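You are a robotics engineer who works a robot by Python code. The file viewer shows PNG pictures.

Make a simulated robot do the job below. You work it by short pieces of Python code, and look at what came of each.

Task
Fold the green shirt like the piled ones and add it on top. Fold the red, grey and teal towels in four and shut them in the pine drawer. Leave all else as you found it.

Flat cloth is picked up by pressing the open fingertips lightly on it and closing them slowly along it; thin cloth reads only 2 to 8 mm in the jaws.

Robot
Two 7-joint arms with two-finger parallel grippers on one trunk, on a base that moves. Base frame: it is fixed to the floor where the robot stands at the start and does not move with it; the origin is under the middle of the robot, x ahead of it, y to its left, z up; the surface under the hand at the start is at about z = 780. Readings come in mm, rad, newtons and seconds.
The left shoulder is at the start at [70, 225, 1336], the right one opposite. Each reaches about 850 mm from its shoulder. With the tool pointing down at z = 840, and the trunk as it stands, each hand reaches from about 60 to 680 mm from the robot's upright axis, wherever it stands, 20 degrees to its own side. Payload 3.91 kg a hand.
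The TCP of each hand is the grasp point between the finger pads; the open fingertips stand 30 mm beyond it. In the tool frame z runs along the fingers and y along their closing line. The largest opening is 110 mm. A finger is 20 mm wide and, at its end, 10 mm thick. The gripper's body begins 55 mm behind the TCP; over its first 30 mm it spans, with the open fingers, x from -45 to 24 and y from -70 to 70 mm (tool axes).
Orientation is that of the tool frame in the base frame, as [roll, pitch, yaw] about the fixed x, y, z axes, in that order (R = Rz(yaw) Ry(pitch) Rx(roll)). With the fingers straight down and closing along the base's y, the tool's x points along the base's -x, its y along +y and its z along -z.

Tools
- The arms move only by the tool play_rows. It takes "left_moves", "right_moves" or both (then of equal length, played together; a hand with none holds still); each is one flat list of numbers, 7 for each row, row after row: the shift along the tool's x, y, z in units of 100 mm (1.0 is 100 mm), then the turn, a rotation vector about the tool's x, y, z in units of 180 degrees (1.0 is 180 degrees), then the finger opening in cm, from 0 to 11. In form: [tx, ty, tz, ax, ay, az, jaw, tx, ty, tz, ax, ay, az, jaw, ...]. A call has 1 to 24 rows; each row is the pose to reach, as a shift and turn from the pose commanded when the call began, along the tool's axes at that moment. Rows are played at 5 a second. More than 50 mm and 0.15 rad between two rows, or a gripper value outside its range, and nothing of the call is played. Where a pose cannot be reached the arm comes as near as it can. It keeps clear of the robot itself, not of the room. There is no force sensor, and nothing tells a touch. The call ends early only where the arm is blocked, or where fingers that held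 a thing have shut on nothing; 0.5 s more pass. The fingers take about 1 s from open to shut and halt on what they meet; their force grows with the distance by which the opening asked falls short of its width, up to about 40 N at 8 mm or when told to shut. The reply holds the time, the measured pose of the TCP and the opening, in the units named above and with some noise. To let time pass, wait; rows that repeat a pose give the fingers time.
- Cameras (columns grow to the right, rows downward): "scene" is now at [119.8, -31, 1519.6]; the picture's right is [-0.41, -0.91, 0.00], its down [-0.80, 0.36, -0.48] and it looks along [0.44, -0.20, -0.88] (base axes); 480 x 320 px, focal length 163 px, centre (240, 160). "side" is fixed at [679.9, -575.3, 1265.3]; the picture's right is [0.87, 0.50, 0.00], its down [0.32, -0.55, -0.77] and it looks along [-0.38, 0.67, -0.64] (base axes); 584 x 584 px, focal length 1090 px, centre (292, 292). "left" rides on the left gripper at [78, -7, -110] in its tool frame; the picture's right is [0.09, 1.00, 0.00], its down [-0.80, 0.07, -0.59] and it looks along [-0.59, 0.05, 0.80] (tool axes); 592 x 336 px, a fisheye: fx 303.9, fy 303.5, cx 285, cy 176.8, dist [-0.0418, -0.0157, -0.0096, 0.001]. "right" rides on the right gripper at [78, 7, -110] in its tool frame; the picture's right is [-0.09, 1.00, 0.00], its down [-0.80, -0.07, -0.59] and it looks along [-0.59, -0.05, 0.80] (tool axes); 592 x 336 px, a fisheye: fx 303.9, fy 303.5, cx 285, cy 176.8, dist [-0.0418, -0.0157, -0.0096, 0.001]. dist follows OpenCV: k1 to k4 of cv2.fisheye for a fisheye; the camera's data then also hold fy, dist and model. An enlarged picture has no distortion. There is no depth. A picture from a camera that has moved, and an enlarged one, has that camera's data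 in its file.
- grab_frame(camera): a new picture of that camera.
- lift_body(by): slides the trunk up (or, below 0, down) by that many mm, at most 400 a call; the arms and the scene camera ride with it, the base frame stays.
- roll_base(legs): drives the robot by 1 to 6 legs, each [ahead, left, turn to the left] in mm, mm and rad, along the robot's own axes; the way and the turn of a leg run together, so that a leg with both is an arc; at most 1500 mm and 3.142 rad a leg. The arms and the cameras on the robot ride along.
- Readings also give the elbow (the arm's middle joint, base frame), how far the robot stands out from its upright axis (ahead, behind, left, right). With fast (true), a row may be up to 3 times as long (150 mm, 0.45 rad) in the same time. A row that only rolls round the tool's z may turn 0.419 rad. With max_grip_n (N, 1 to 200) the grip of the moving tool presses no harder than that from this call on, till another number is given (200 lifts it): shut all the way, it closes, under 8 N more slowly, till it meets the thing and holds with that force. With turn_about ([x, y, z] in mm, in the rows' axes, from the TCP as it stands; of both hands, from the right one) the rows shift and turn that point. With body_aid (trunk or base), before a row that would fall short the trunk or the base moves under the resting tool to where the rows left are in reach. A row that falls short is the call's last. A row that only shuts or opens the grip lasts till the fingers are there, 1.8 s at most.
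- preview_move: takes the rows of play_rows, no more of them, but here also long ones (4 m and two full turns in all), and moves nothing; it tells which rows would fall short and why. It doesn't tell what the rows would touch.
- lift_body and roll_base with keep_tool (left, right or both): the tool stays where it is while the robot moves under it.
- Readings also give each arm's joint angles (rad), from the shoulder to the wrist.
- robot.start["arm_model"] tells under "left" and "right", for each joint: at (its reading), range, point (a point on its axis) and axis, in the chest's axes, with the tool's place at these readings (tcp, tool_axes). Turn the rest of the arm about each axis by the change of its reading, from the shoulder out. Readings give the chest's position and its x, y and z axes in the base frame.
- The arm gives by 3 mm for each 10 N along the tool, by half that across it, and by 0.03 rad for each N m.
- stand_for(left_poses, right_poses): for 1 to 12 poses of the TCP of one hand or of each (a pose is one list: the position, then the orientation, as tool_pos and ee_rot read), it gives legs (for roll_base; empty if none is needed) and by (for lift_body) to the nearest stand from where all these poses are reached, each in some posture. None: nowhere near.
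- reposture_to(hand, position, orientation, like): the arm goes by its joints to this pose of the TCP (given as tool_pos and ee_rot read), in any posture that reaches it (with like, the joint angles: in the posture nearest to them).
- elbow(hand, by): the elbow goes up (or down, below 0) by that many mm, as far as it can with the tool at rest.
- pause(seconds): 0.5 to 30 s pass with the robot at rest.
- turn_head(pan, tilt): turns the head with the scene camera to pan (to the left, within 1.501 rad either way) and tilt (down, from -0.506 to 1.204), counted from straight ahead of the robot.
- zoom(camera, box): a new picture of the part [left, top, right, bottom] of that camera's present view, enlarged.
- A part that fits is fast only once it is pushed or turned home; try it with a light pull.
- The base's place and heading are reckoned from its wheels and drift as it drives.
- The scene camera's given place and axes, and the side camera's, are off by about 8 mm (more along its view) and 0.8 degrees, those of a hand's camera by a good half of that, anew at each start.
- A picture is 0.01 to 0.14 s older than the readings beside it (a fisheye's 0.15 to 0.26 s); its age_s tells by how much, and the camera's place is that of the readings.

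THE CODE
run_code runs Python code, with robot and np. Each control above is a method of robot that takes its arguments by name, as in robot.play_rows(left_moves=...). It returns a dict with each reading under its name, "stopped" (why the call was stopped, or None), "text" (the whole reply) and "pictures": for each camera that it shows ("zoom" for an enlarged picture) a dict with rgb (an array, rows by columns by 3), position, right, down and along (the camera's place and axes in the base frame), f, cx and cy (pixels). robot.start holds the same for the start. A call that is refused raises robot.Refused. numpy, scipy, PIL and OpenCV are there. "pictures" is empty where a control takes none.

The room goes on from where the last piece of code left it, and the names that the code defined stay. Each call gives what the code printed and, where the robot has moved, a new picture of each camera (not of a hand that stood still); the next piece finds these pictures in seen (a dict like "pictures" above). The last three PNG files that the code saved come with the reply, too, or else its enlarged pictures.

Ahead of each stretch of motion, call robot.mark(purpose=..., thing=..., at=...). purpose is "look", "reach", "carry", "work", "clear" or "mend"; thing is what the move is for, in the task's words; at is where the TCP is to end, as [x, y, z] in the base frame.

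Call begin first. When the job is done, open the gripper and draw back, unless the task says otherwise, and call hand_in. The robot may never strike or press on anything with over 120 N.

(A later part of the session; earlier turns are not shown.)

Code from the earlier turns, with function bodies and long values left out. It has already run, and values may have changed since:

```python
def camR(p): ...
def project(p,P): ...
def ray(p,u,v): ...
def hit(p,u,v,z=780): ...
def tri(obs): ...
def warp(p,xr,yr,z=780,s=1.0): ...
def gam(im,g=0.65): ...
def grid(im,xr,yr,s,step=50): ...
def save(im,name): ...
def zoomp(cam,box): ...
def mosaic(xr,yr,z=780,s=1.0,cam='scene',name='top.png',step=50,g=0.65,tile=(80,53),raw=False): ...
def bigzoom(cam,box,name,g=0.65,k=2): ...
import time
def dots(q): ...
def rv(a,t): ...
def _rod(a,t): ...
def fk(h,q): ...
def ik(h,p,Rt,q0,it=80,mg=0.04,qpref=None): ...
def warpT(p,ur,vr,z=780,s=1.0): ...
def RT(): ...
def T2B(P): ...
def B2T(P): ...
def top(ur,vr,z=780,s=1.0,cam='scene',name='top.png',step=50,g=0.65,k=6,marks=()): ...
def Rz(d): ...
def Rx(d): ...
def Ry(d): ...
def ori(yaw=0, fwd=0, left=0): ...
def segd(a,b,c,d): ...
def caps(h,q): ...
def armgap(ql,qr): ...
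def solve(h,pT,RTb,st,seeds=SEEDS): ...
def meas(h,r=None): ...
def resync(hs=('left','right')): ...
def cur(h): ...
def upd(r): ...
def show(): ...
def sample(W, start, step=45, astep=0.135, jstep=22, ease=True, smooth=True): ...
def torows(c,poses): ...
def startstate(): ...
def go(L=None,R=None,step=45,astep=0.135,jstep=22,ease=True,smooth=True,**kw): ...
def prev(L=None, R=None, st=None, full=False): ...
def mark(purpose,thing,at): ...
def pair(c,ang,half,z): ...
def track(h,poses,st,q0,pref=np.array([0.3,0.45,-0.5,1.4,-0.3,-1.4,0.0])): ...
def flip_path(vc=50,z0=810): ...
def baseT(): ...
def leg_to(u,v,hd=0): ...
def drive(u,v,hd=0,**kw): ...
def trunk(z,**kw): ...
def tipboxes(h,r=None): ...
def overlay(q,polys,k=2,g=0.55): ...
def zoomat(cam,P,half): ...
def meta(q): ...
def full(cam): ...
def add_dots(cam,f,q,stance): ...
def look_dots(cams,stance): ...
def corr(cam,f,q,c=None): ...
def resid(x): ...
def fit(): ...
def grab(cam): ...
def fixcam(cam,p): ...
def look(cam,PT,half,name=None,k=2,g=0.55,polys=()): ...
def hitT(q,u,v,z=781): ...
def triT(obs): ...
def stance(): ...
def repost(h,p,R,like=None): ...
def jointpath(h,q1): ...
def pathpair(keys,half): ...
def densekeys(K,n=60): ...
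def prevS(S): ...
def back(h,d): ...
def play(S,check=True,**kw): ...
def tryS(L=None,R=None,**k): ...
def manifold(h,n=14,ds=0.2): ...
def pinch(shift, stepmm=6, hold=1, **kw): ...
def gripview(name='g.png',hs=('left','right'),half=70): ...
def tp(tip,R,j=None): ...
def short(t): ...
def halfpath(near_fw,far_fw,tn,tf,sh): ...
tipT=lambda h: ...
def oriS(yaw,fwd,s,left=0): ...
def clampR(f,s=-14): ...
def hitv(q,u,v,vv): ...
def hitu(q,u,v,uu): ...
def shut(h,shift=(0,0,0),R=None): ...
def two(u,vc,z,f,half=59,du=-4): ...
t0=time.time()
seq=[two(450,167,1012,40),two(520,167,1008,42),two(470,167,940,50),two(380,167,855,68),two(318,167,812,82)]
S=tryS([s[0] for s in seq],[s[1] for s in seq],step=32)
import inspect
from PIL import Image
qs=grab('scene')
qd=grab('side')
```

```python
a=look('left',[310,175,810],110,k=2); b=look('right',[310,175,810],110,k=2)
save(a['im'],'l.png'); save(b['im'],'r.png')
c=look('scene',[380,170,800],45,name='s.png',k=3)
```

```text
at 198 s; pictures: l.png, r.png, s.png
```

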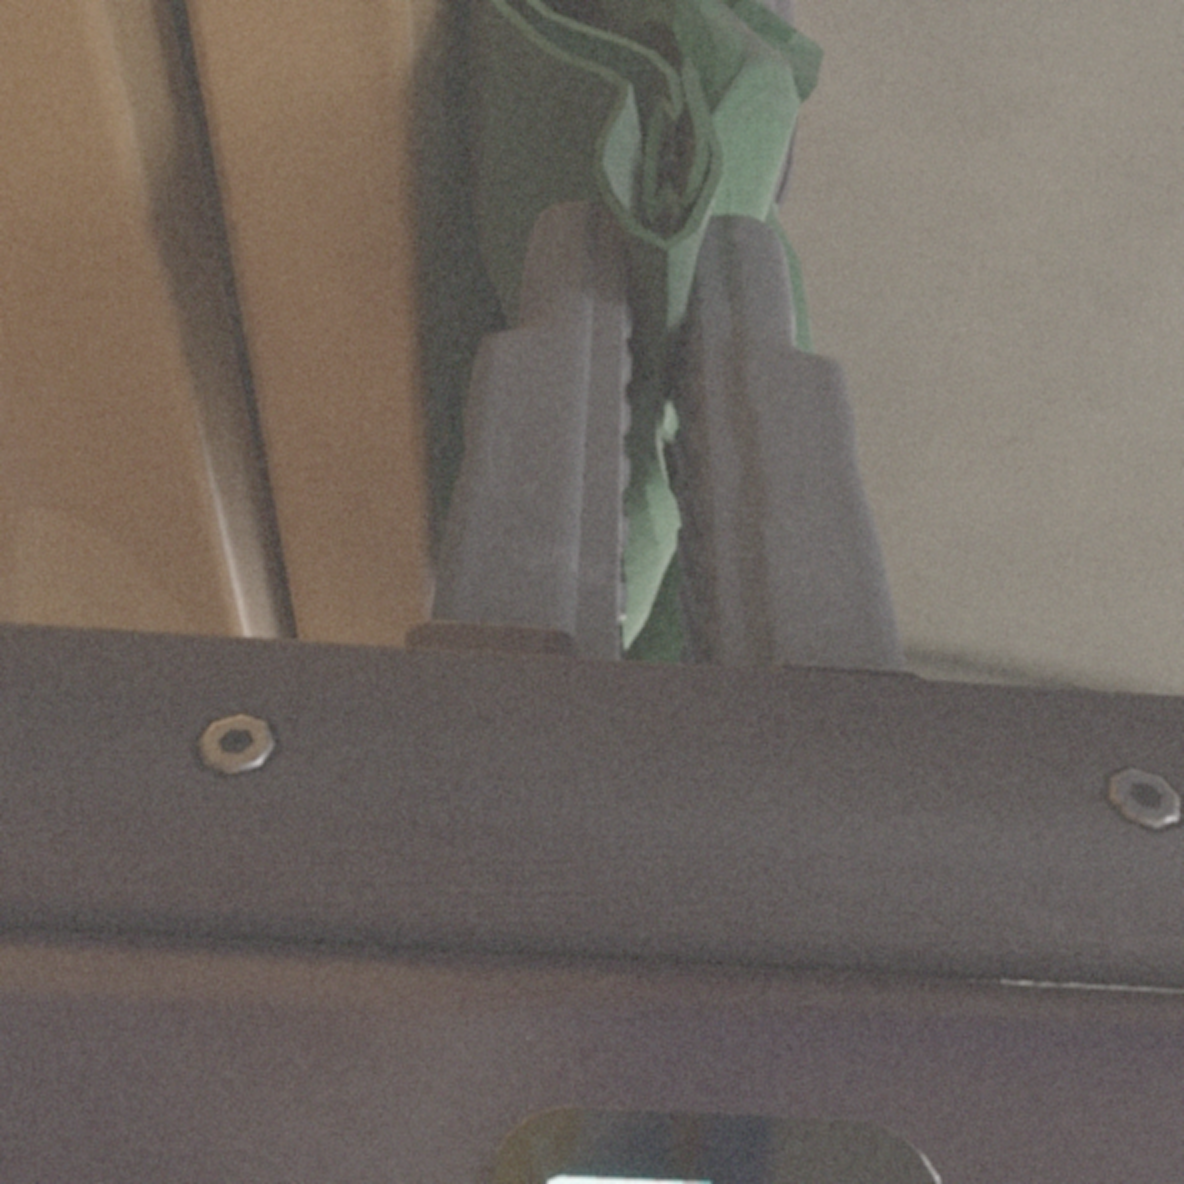

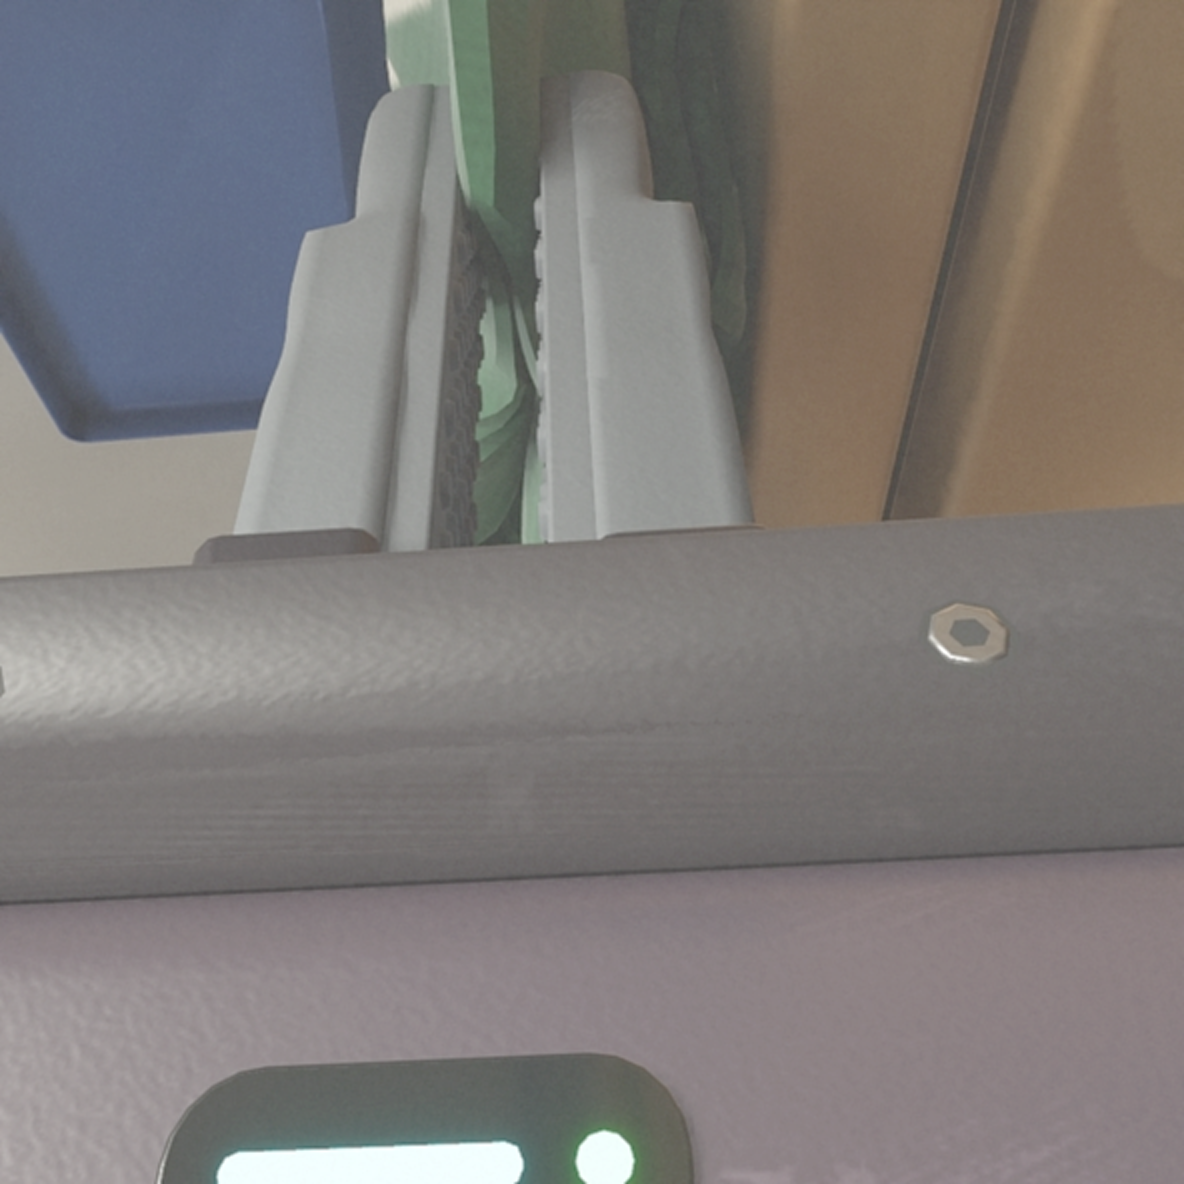

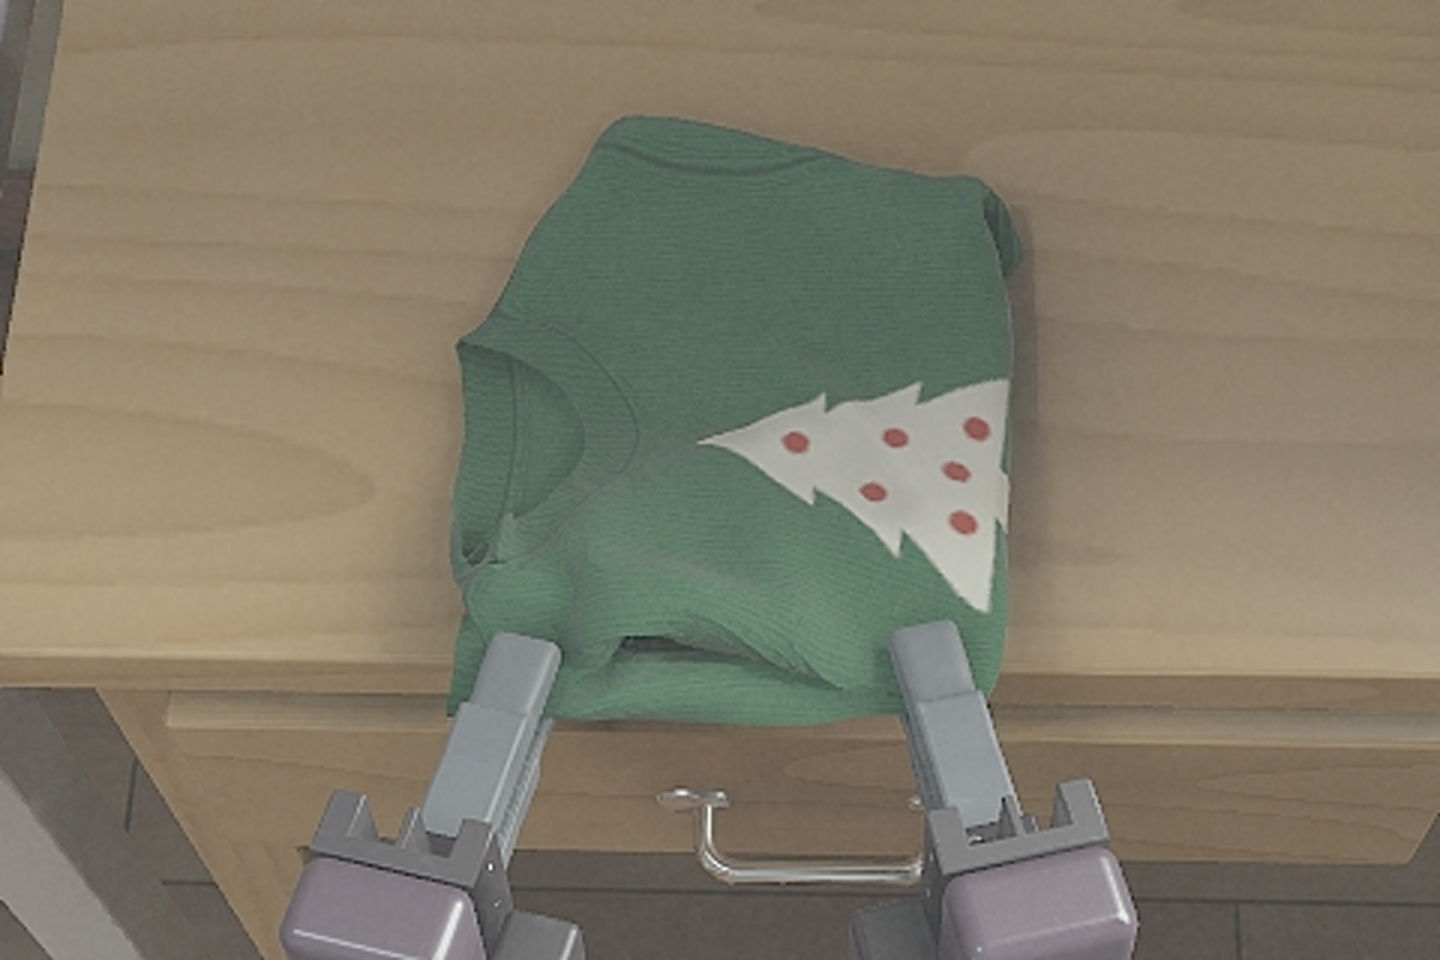

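```python
a=look('left',[430,230,800],60,k=2); save(np.ascontiguousarray(np.rot90(a['im'],1)),'l.png')
b=look('right',[450,85,795],60,k=2); save(np.ascontiguousarray(np.rot90(b['im'],-1)),'r.png')
c=look('side',[450,120,800],130,name='s.png',k=2)
print({h:[ (j['range']) for j in robot.start['arm_model'][h]['joints']] if 'joints' in robot.start['arm_model'][h] else robot.start['arm_model'][h].keys() for h in('left','right')})
```

```text
{'left': dict_keys(['at', 'range', 'point', 'axis', 'slides', 'tcp', 'tool_axes']), 'right': dict_keys(['at', 'range', 'point', 'axis', 'slides', 'tcp', 'tool_axes'])}
at 198 s; pictures: l.png, r.png, s.png
```

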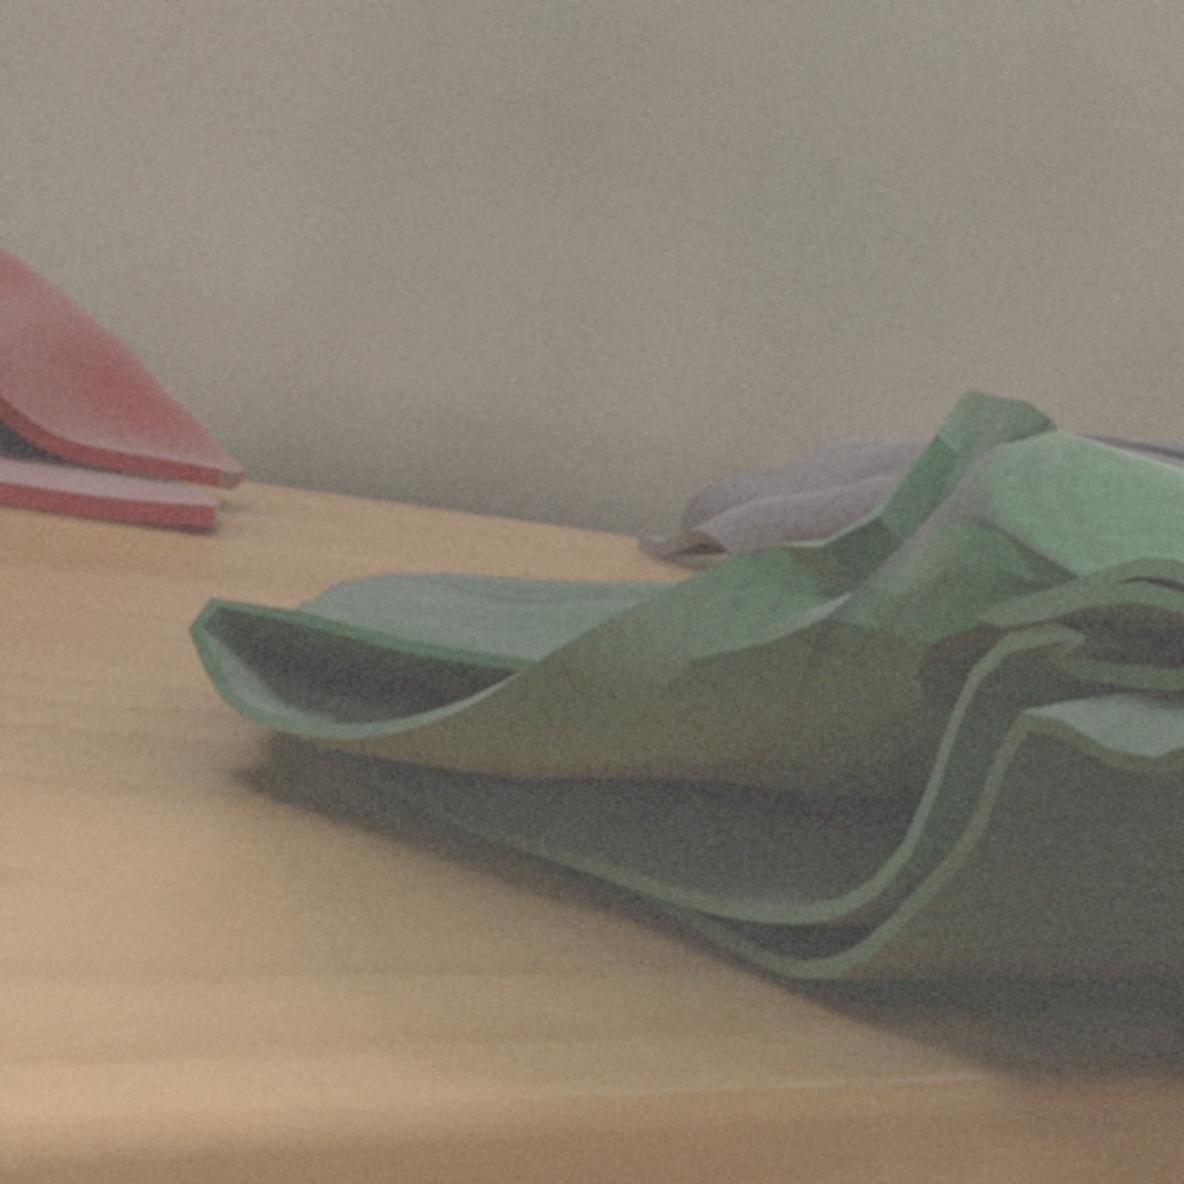

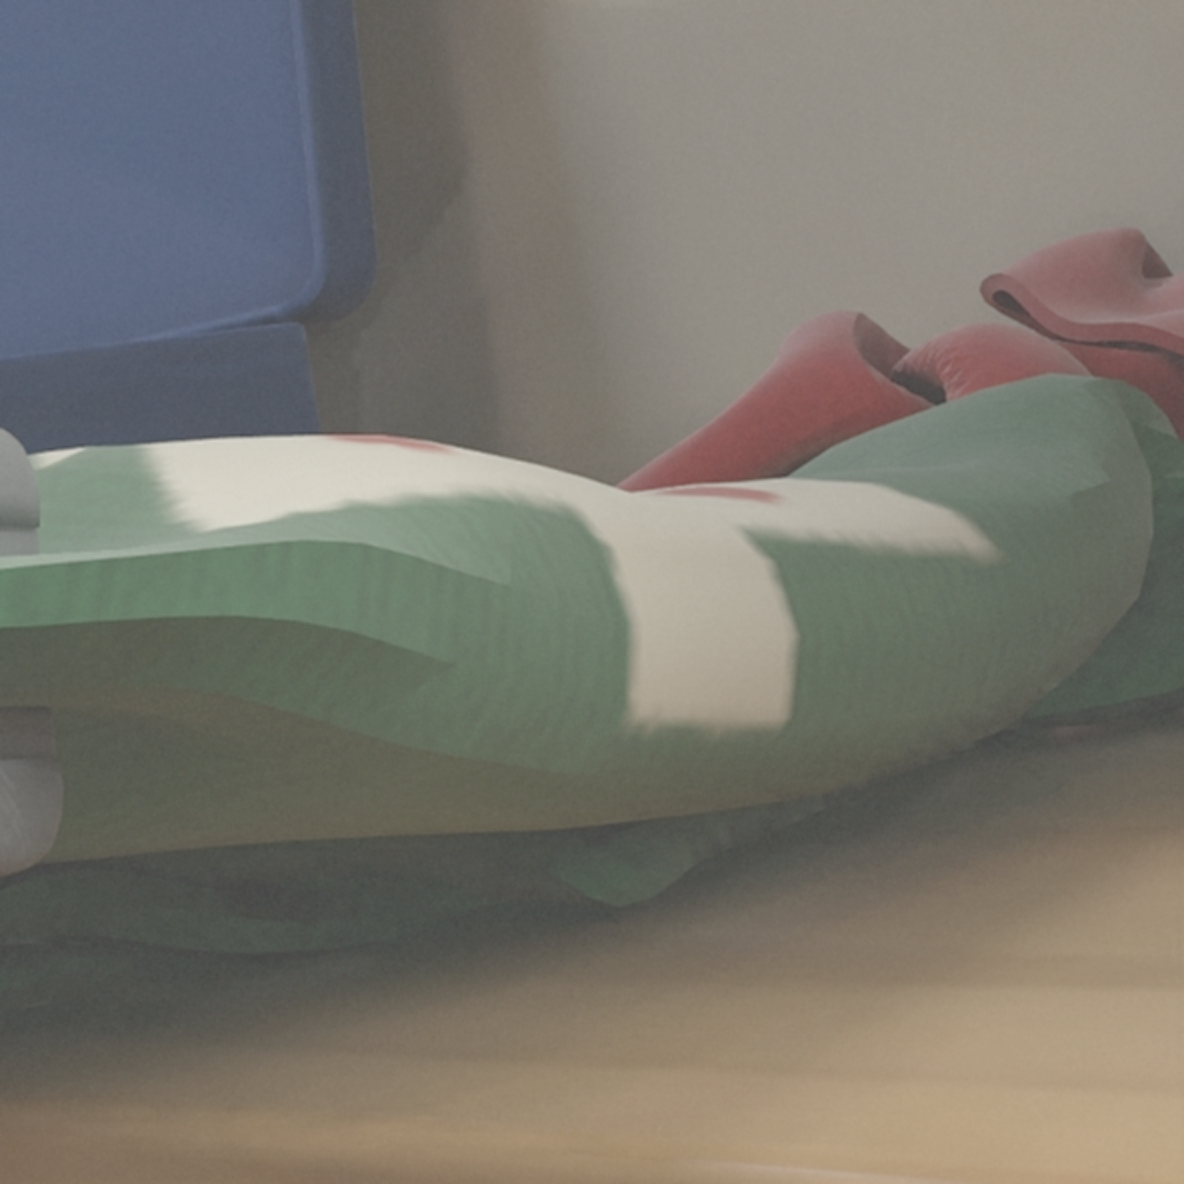

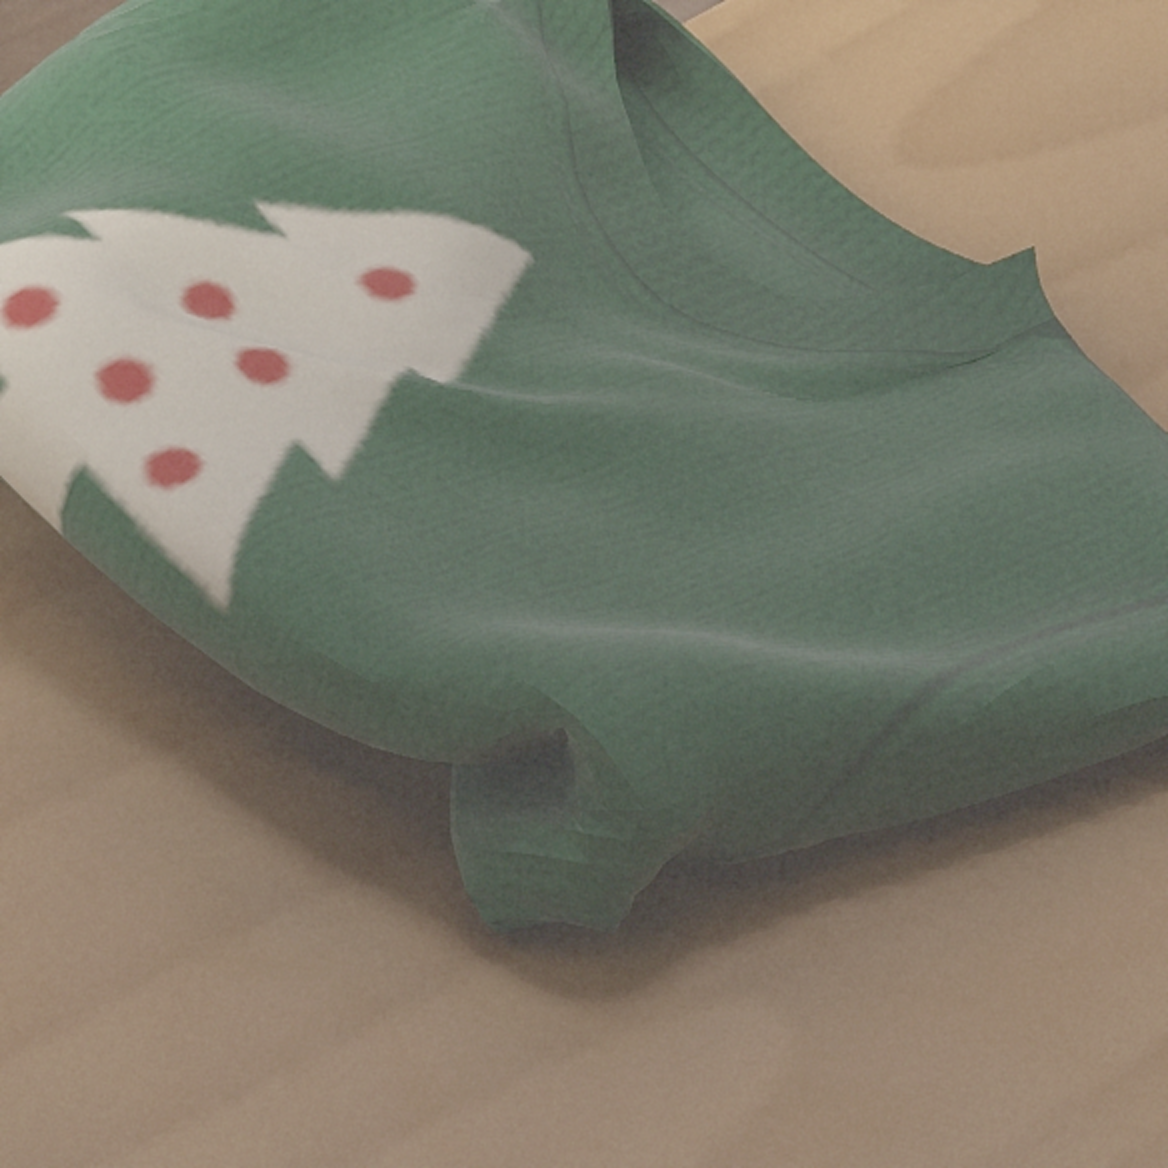

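```python
b=look('right',[370,110,785],50,k=2,g=0.4); save(np.ascontiguousarray(np.rot90(b['im'],-1)),'r.png')
a=look('left',[360,215,785],60,k=2,g=0.4); save(np.ascontiguousarray(np.rot90(a['im'],1)),'l.png')
print(robot.start['arm_model']['left']['range'],robot.start['arm_model']['right']['range'])
```

```text
[[-1.15192, 2.96706], [-0.40143, 2.56563], [-2.56563, 2.56563], [0.03491, 2.51327], [-1.46608, 1.46608], [-2.00713, 2.00713], [-3.00197, 3.00197]] [[-1.15192, 2.96706], [-0.40143, 2.56563], [-2.56563, 2.56563], [0.03491, 2.51327], [-1.46608, 1.46608], [-2.00713, 2.00713], [-3.00197, 3.00197]]
at 198 s; pictures: r.png, l.png
```

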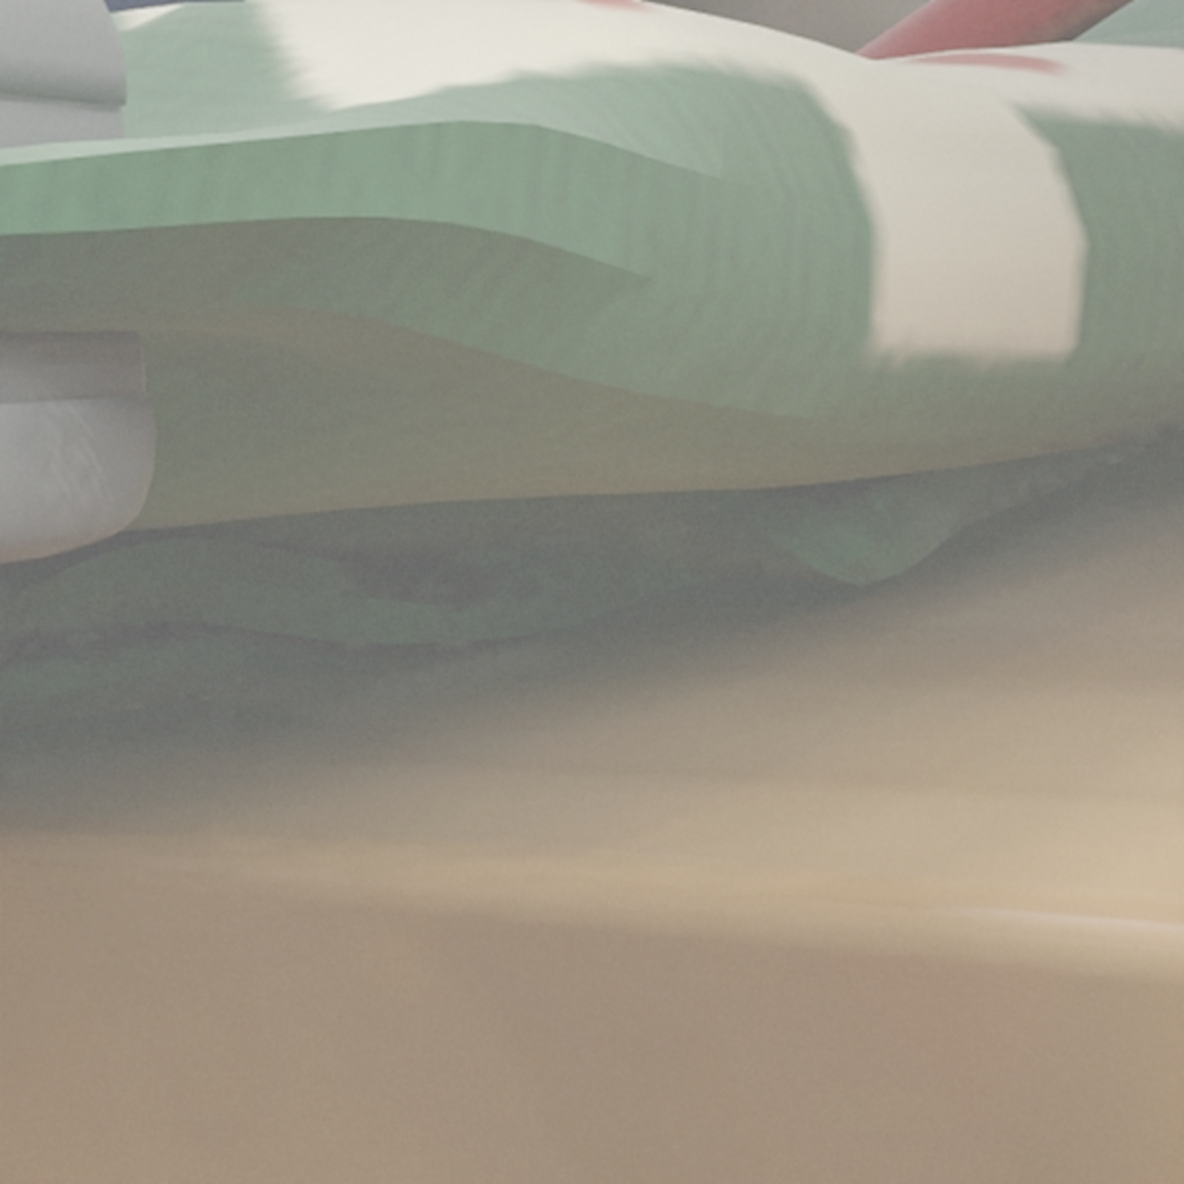

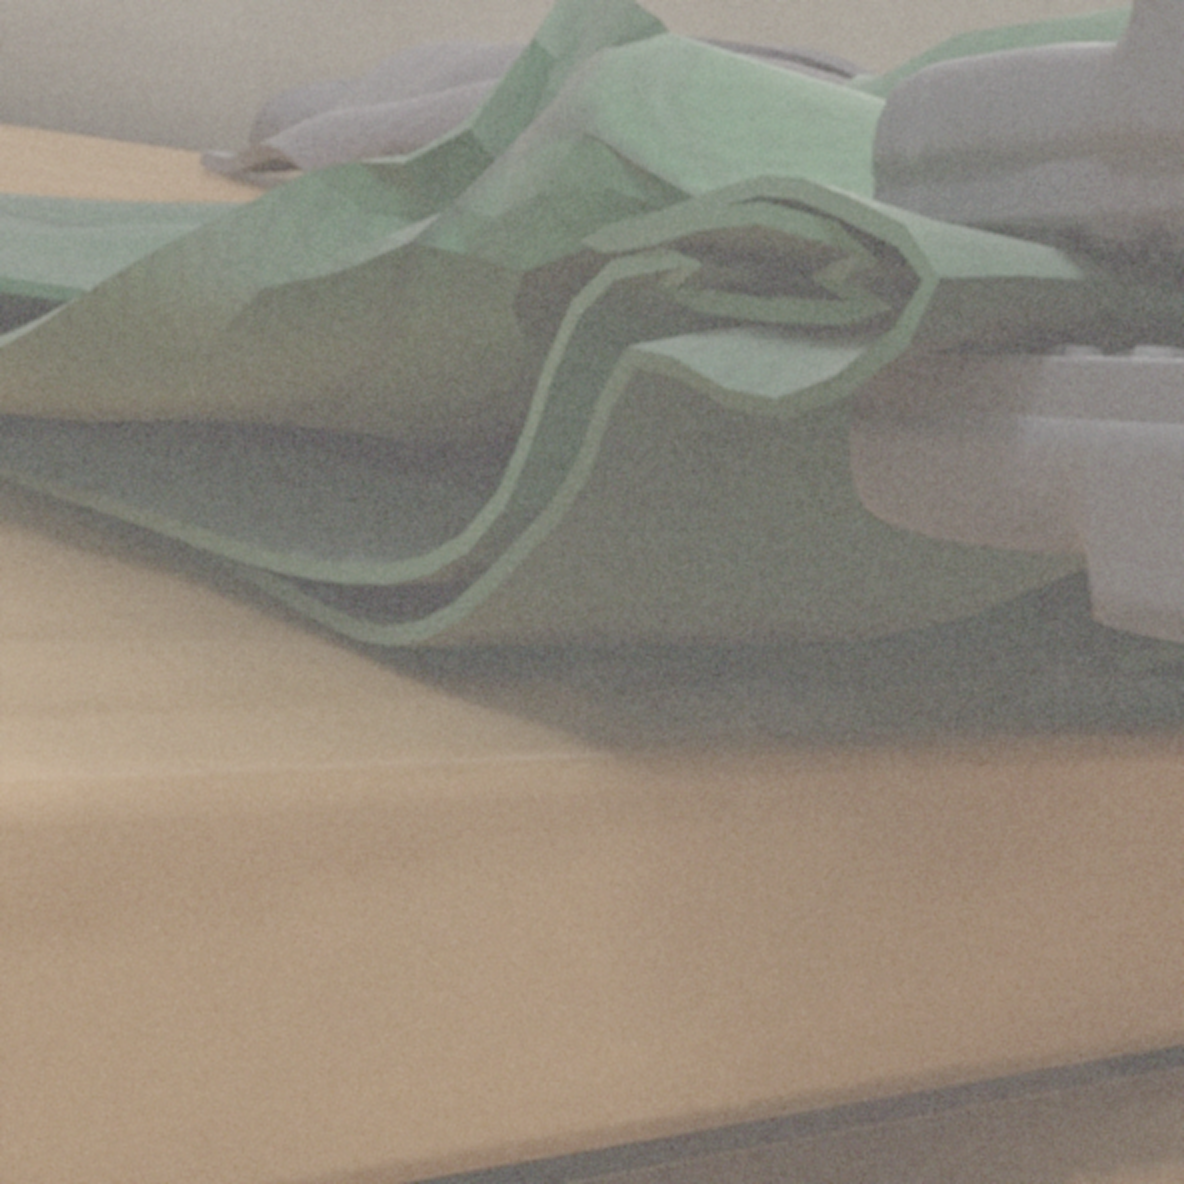

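```python
mark('mend','green shirt',(262,148,834))
p,R=cur('right')
Rg=oriS(90,78,-30)
W=[(p+[0,0,-2],R,30),(p-R[:,2]*32+[0,0,-2],R,30),tp((280,160,832),Rg,32)]
S=tryS(R=W,step=25,astep=0.12)
play(S); show()
b=look('right',[310,185,820],70,k=2); save(np.ascontiguousarray(np.rot90(b['im'],-1)),'r.png')
c=look('scene',[350,170,800],40,name='s.png',k=3)
d=look('side',[330,170,815],110,name='d.png',k=2)
```

```text
7 every row is in reach
left T [284.9 232.9 816.3] d [-0.3 -0.4  0.2] jaw 5.9 q [-0.286, 0.29, -0.7, 1.36, 0.522, 0.394, -1.215]
right T [254.7 145.2 837.7] d [0.1 0.2 0.3] jaw 32.8 q [-0.33, 0.241, -0.714, 1.484, 0.246, 0.302, -1.393]
t 199.9 base [-128.  132.] 1.0 chest z 1343.4 out [450.0, 260.0, 380.0, 360.0]
at 201 s; pictures: scene, right, side, r.png, s.png, d.png
```

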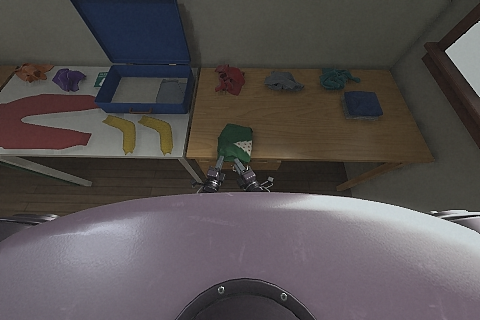

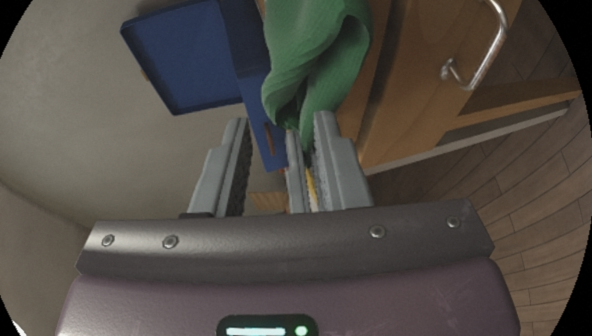

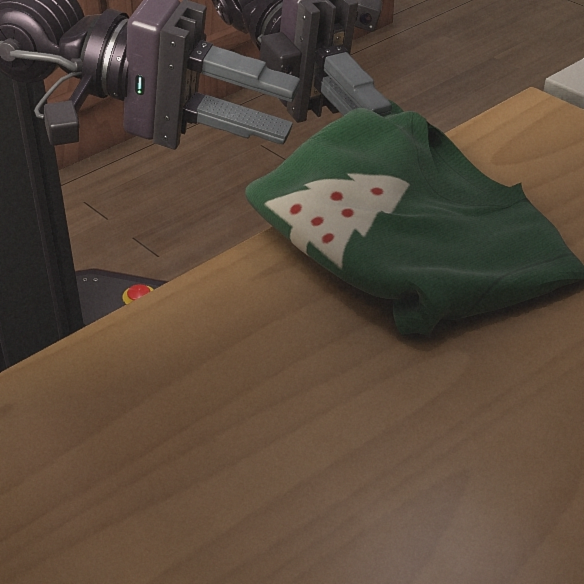

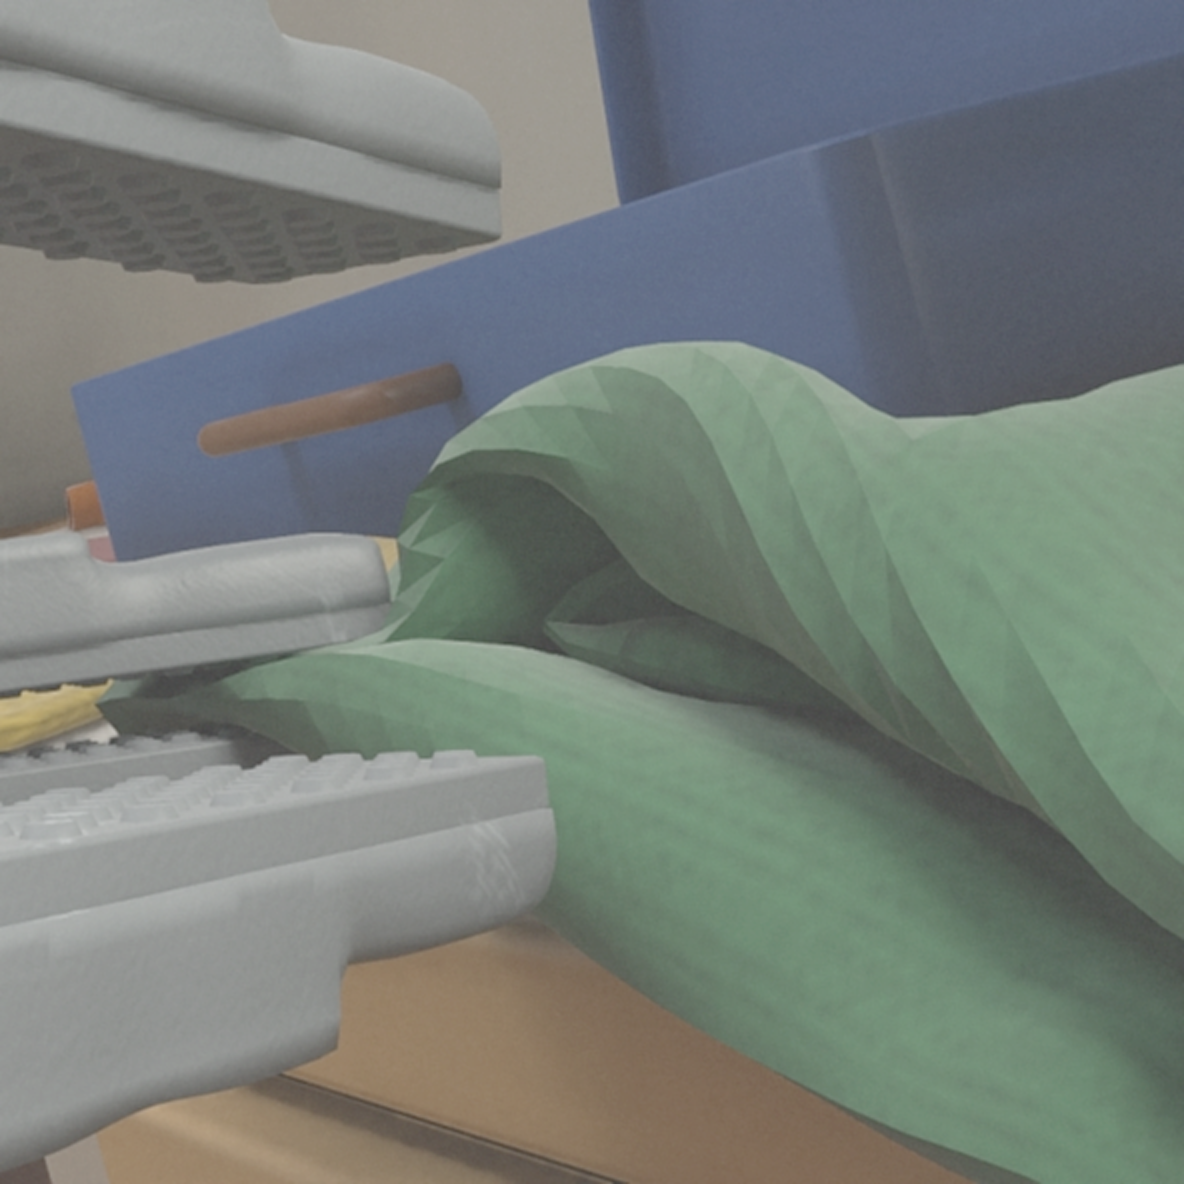

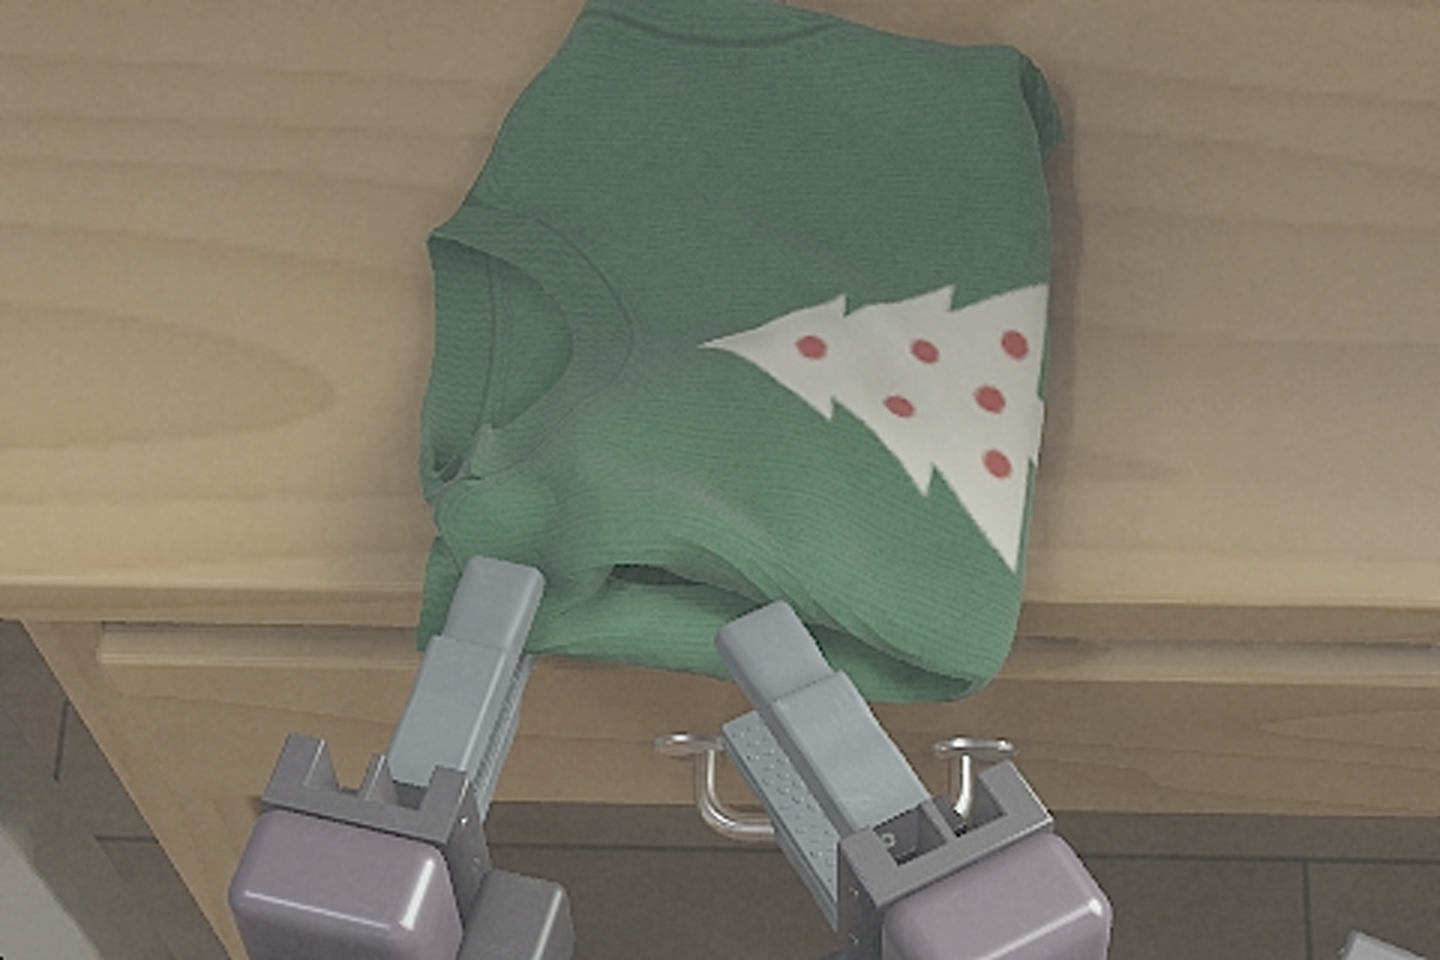

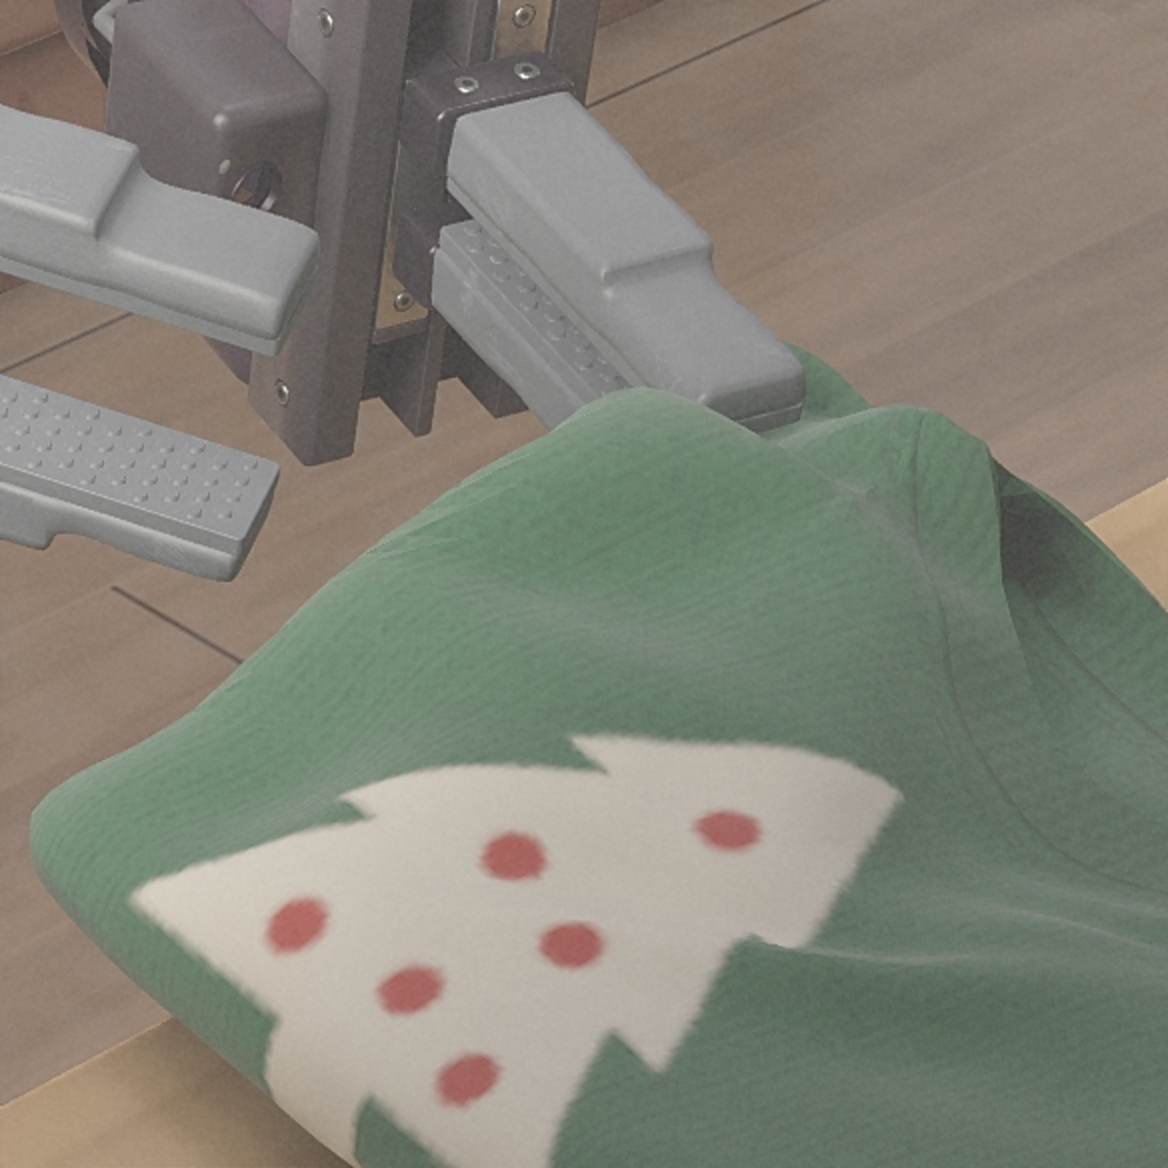

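```python
def unr(q,x,y): return (q,y,q['im'].shape[0]-1-x)   # picture shown turned clockwise
def unl(q,x,y): return (q,q['im'].shape[1]-1-y,x)   # shown turned anticlockwise
print(triT([unr(b,470,452),(c,622,565)]))
print(triT([unr(b,550,622),(c,640,582)]))
print(triT([unr(b,105,700),(c,418,648)]))
print(triT([unr(b,700,343),(d,640,390)]))
for px in [(430,645),(560,660),(700,710),(600,530),(680,605)]:
    print(px,[hitu(*unr(b,*px),uu).round(0) for uu in (300,310,320)])
for px in [(620,660),(650,565),(700,580),(760,600)]:
    print(px,[hitT(c,*px,z).round(0) for z in (810,820,830)])
print(tipT('left'),tipT('right'))
```

```text
(array([310.5, 193. , 831.3]), array([1.3, 1.3]))
(array([312.3, 189.6, 815.8]), array([0.8, 0.8]))
(array([294.8, 247.6, 813.6]), array([2.1, 2.1]))
(array([328.1, 182. , 838.2]), array([2.8, 2.8]))
(430, 645) [array([300., 188., 818.]), array([310., 204., 815.]), array([320., 220., 813.])]
(560, 660) [array([300., 171., 816.]), array([310., 185., 813.]), array([320., 199., 811.])]
(700, 710) [array([300., 156., 812.]), array([310., 169., 809.]), array([320., 182., 806.])]
(600, 530) [array([300., 162., 826.]), array([310., 175., 824.]), array([320., 189., 822.])]
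(680, 605) [array([300., 155., 820.]), array([310., 168., 817.]), array([320., 181., 815.])]
(620, 660) [array([291., 195., 810.]), array([287., 194., 820.]), array([283., 193., 830.])]
(650, 565) [array([319., 188., 810.]), array([315., 187., 820.]), array([310., 186., 830.])]
(700, 580) [array([315., 174., 810.]), array([310., 174., 820.]), array([306., 173., 830.])]
(760, 600) [array([309., 158., 810.]), array([305., 158., 820.]), array([300., 157., 830.])]
[313.67 225.57 812.17] [280.1  160.12 832.14]
at 201 s; pictures: none, as the robot has not moved
```

```python
Rg=oriS(90,82,-30)
mark('mend','green shirt',(305,181,833))
W=[tp((298,176,845),Rg,32),tp((333,196,843),Rg,32)]
S=tryS(R=W,step=18,astep=0.12)
play(S)
pinch({'right':(0,0,-11)},stepmm=9)
show()
b=look('right',[320,195,825],70,k=2); save(np.ascontiguousarray(np.rot90(b['im'],-1)),'r.png')
c=look('scene',[350,170,800],40,name='s.png',k=3)
a=look('left',[330,225,815],70,k=2); save(np.ascontiguousarray(np.rot90(a['im'],1)),'l.png')
```

```text
5 every row is in reach
left T [284.9 233.1 816.2] d [-0.3 -0.2  0.1] jaw 5.9 q [-0.286, 0.291, -0.7, 1.36, 0.522, 0.394, -1.215]
right T [307.  181.3 835.8] d [-0.3  0.3  0.2] jaw 1.6 q [-0.164, 0.112, -0.73, 1.279, 0.243, 0.361, -1.414]
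t 204.3 base [-128.  132.] 1.0 chest z 1343.4 out [470.0, 260.0, 380.0, 320.0]
at 205 s; pictures: scene, right, side, r.png, s.png, l.png
```

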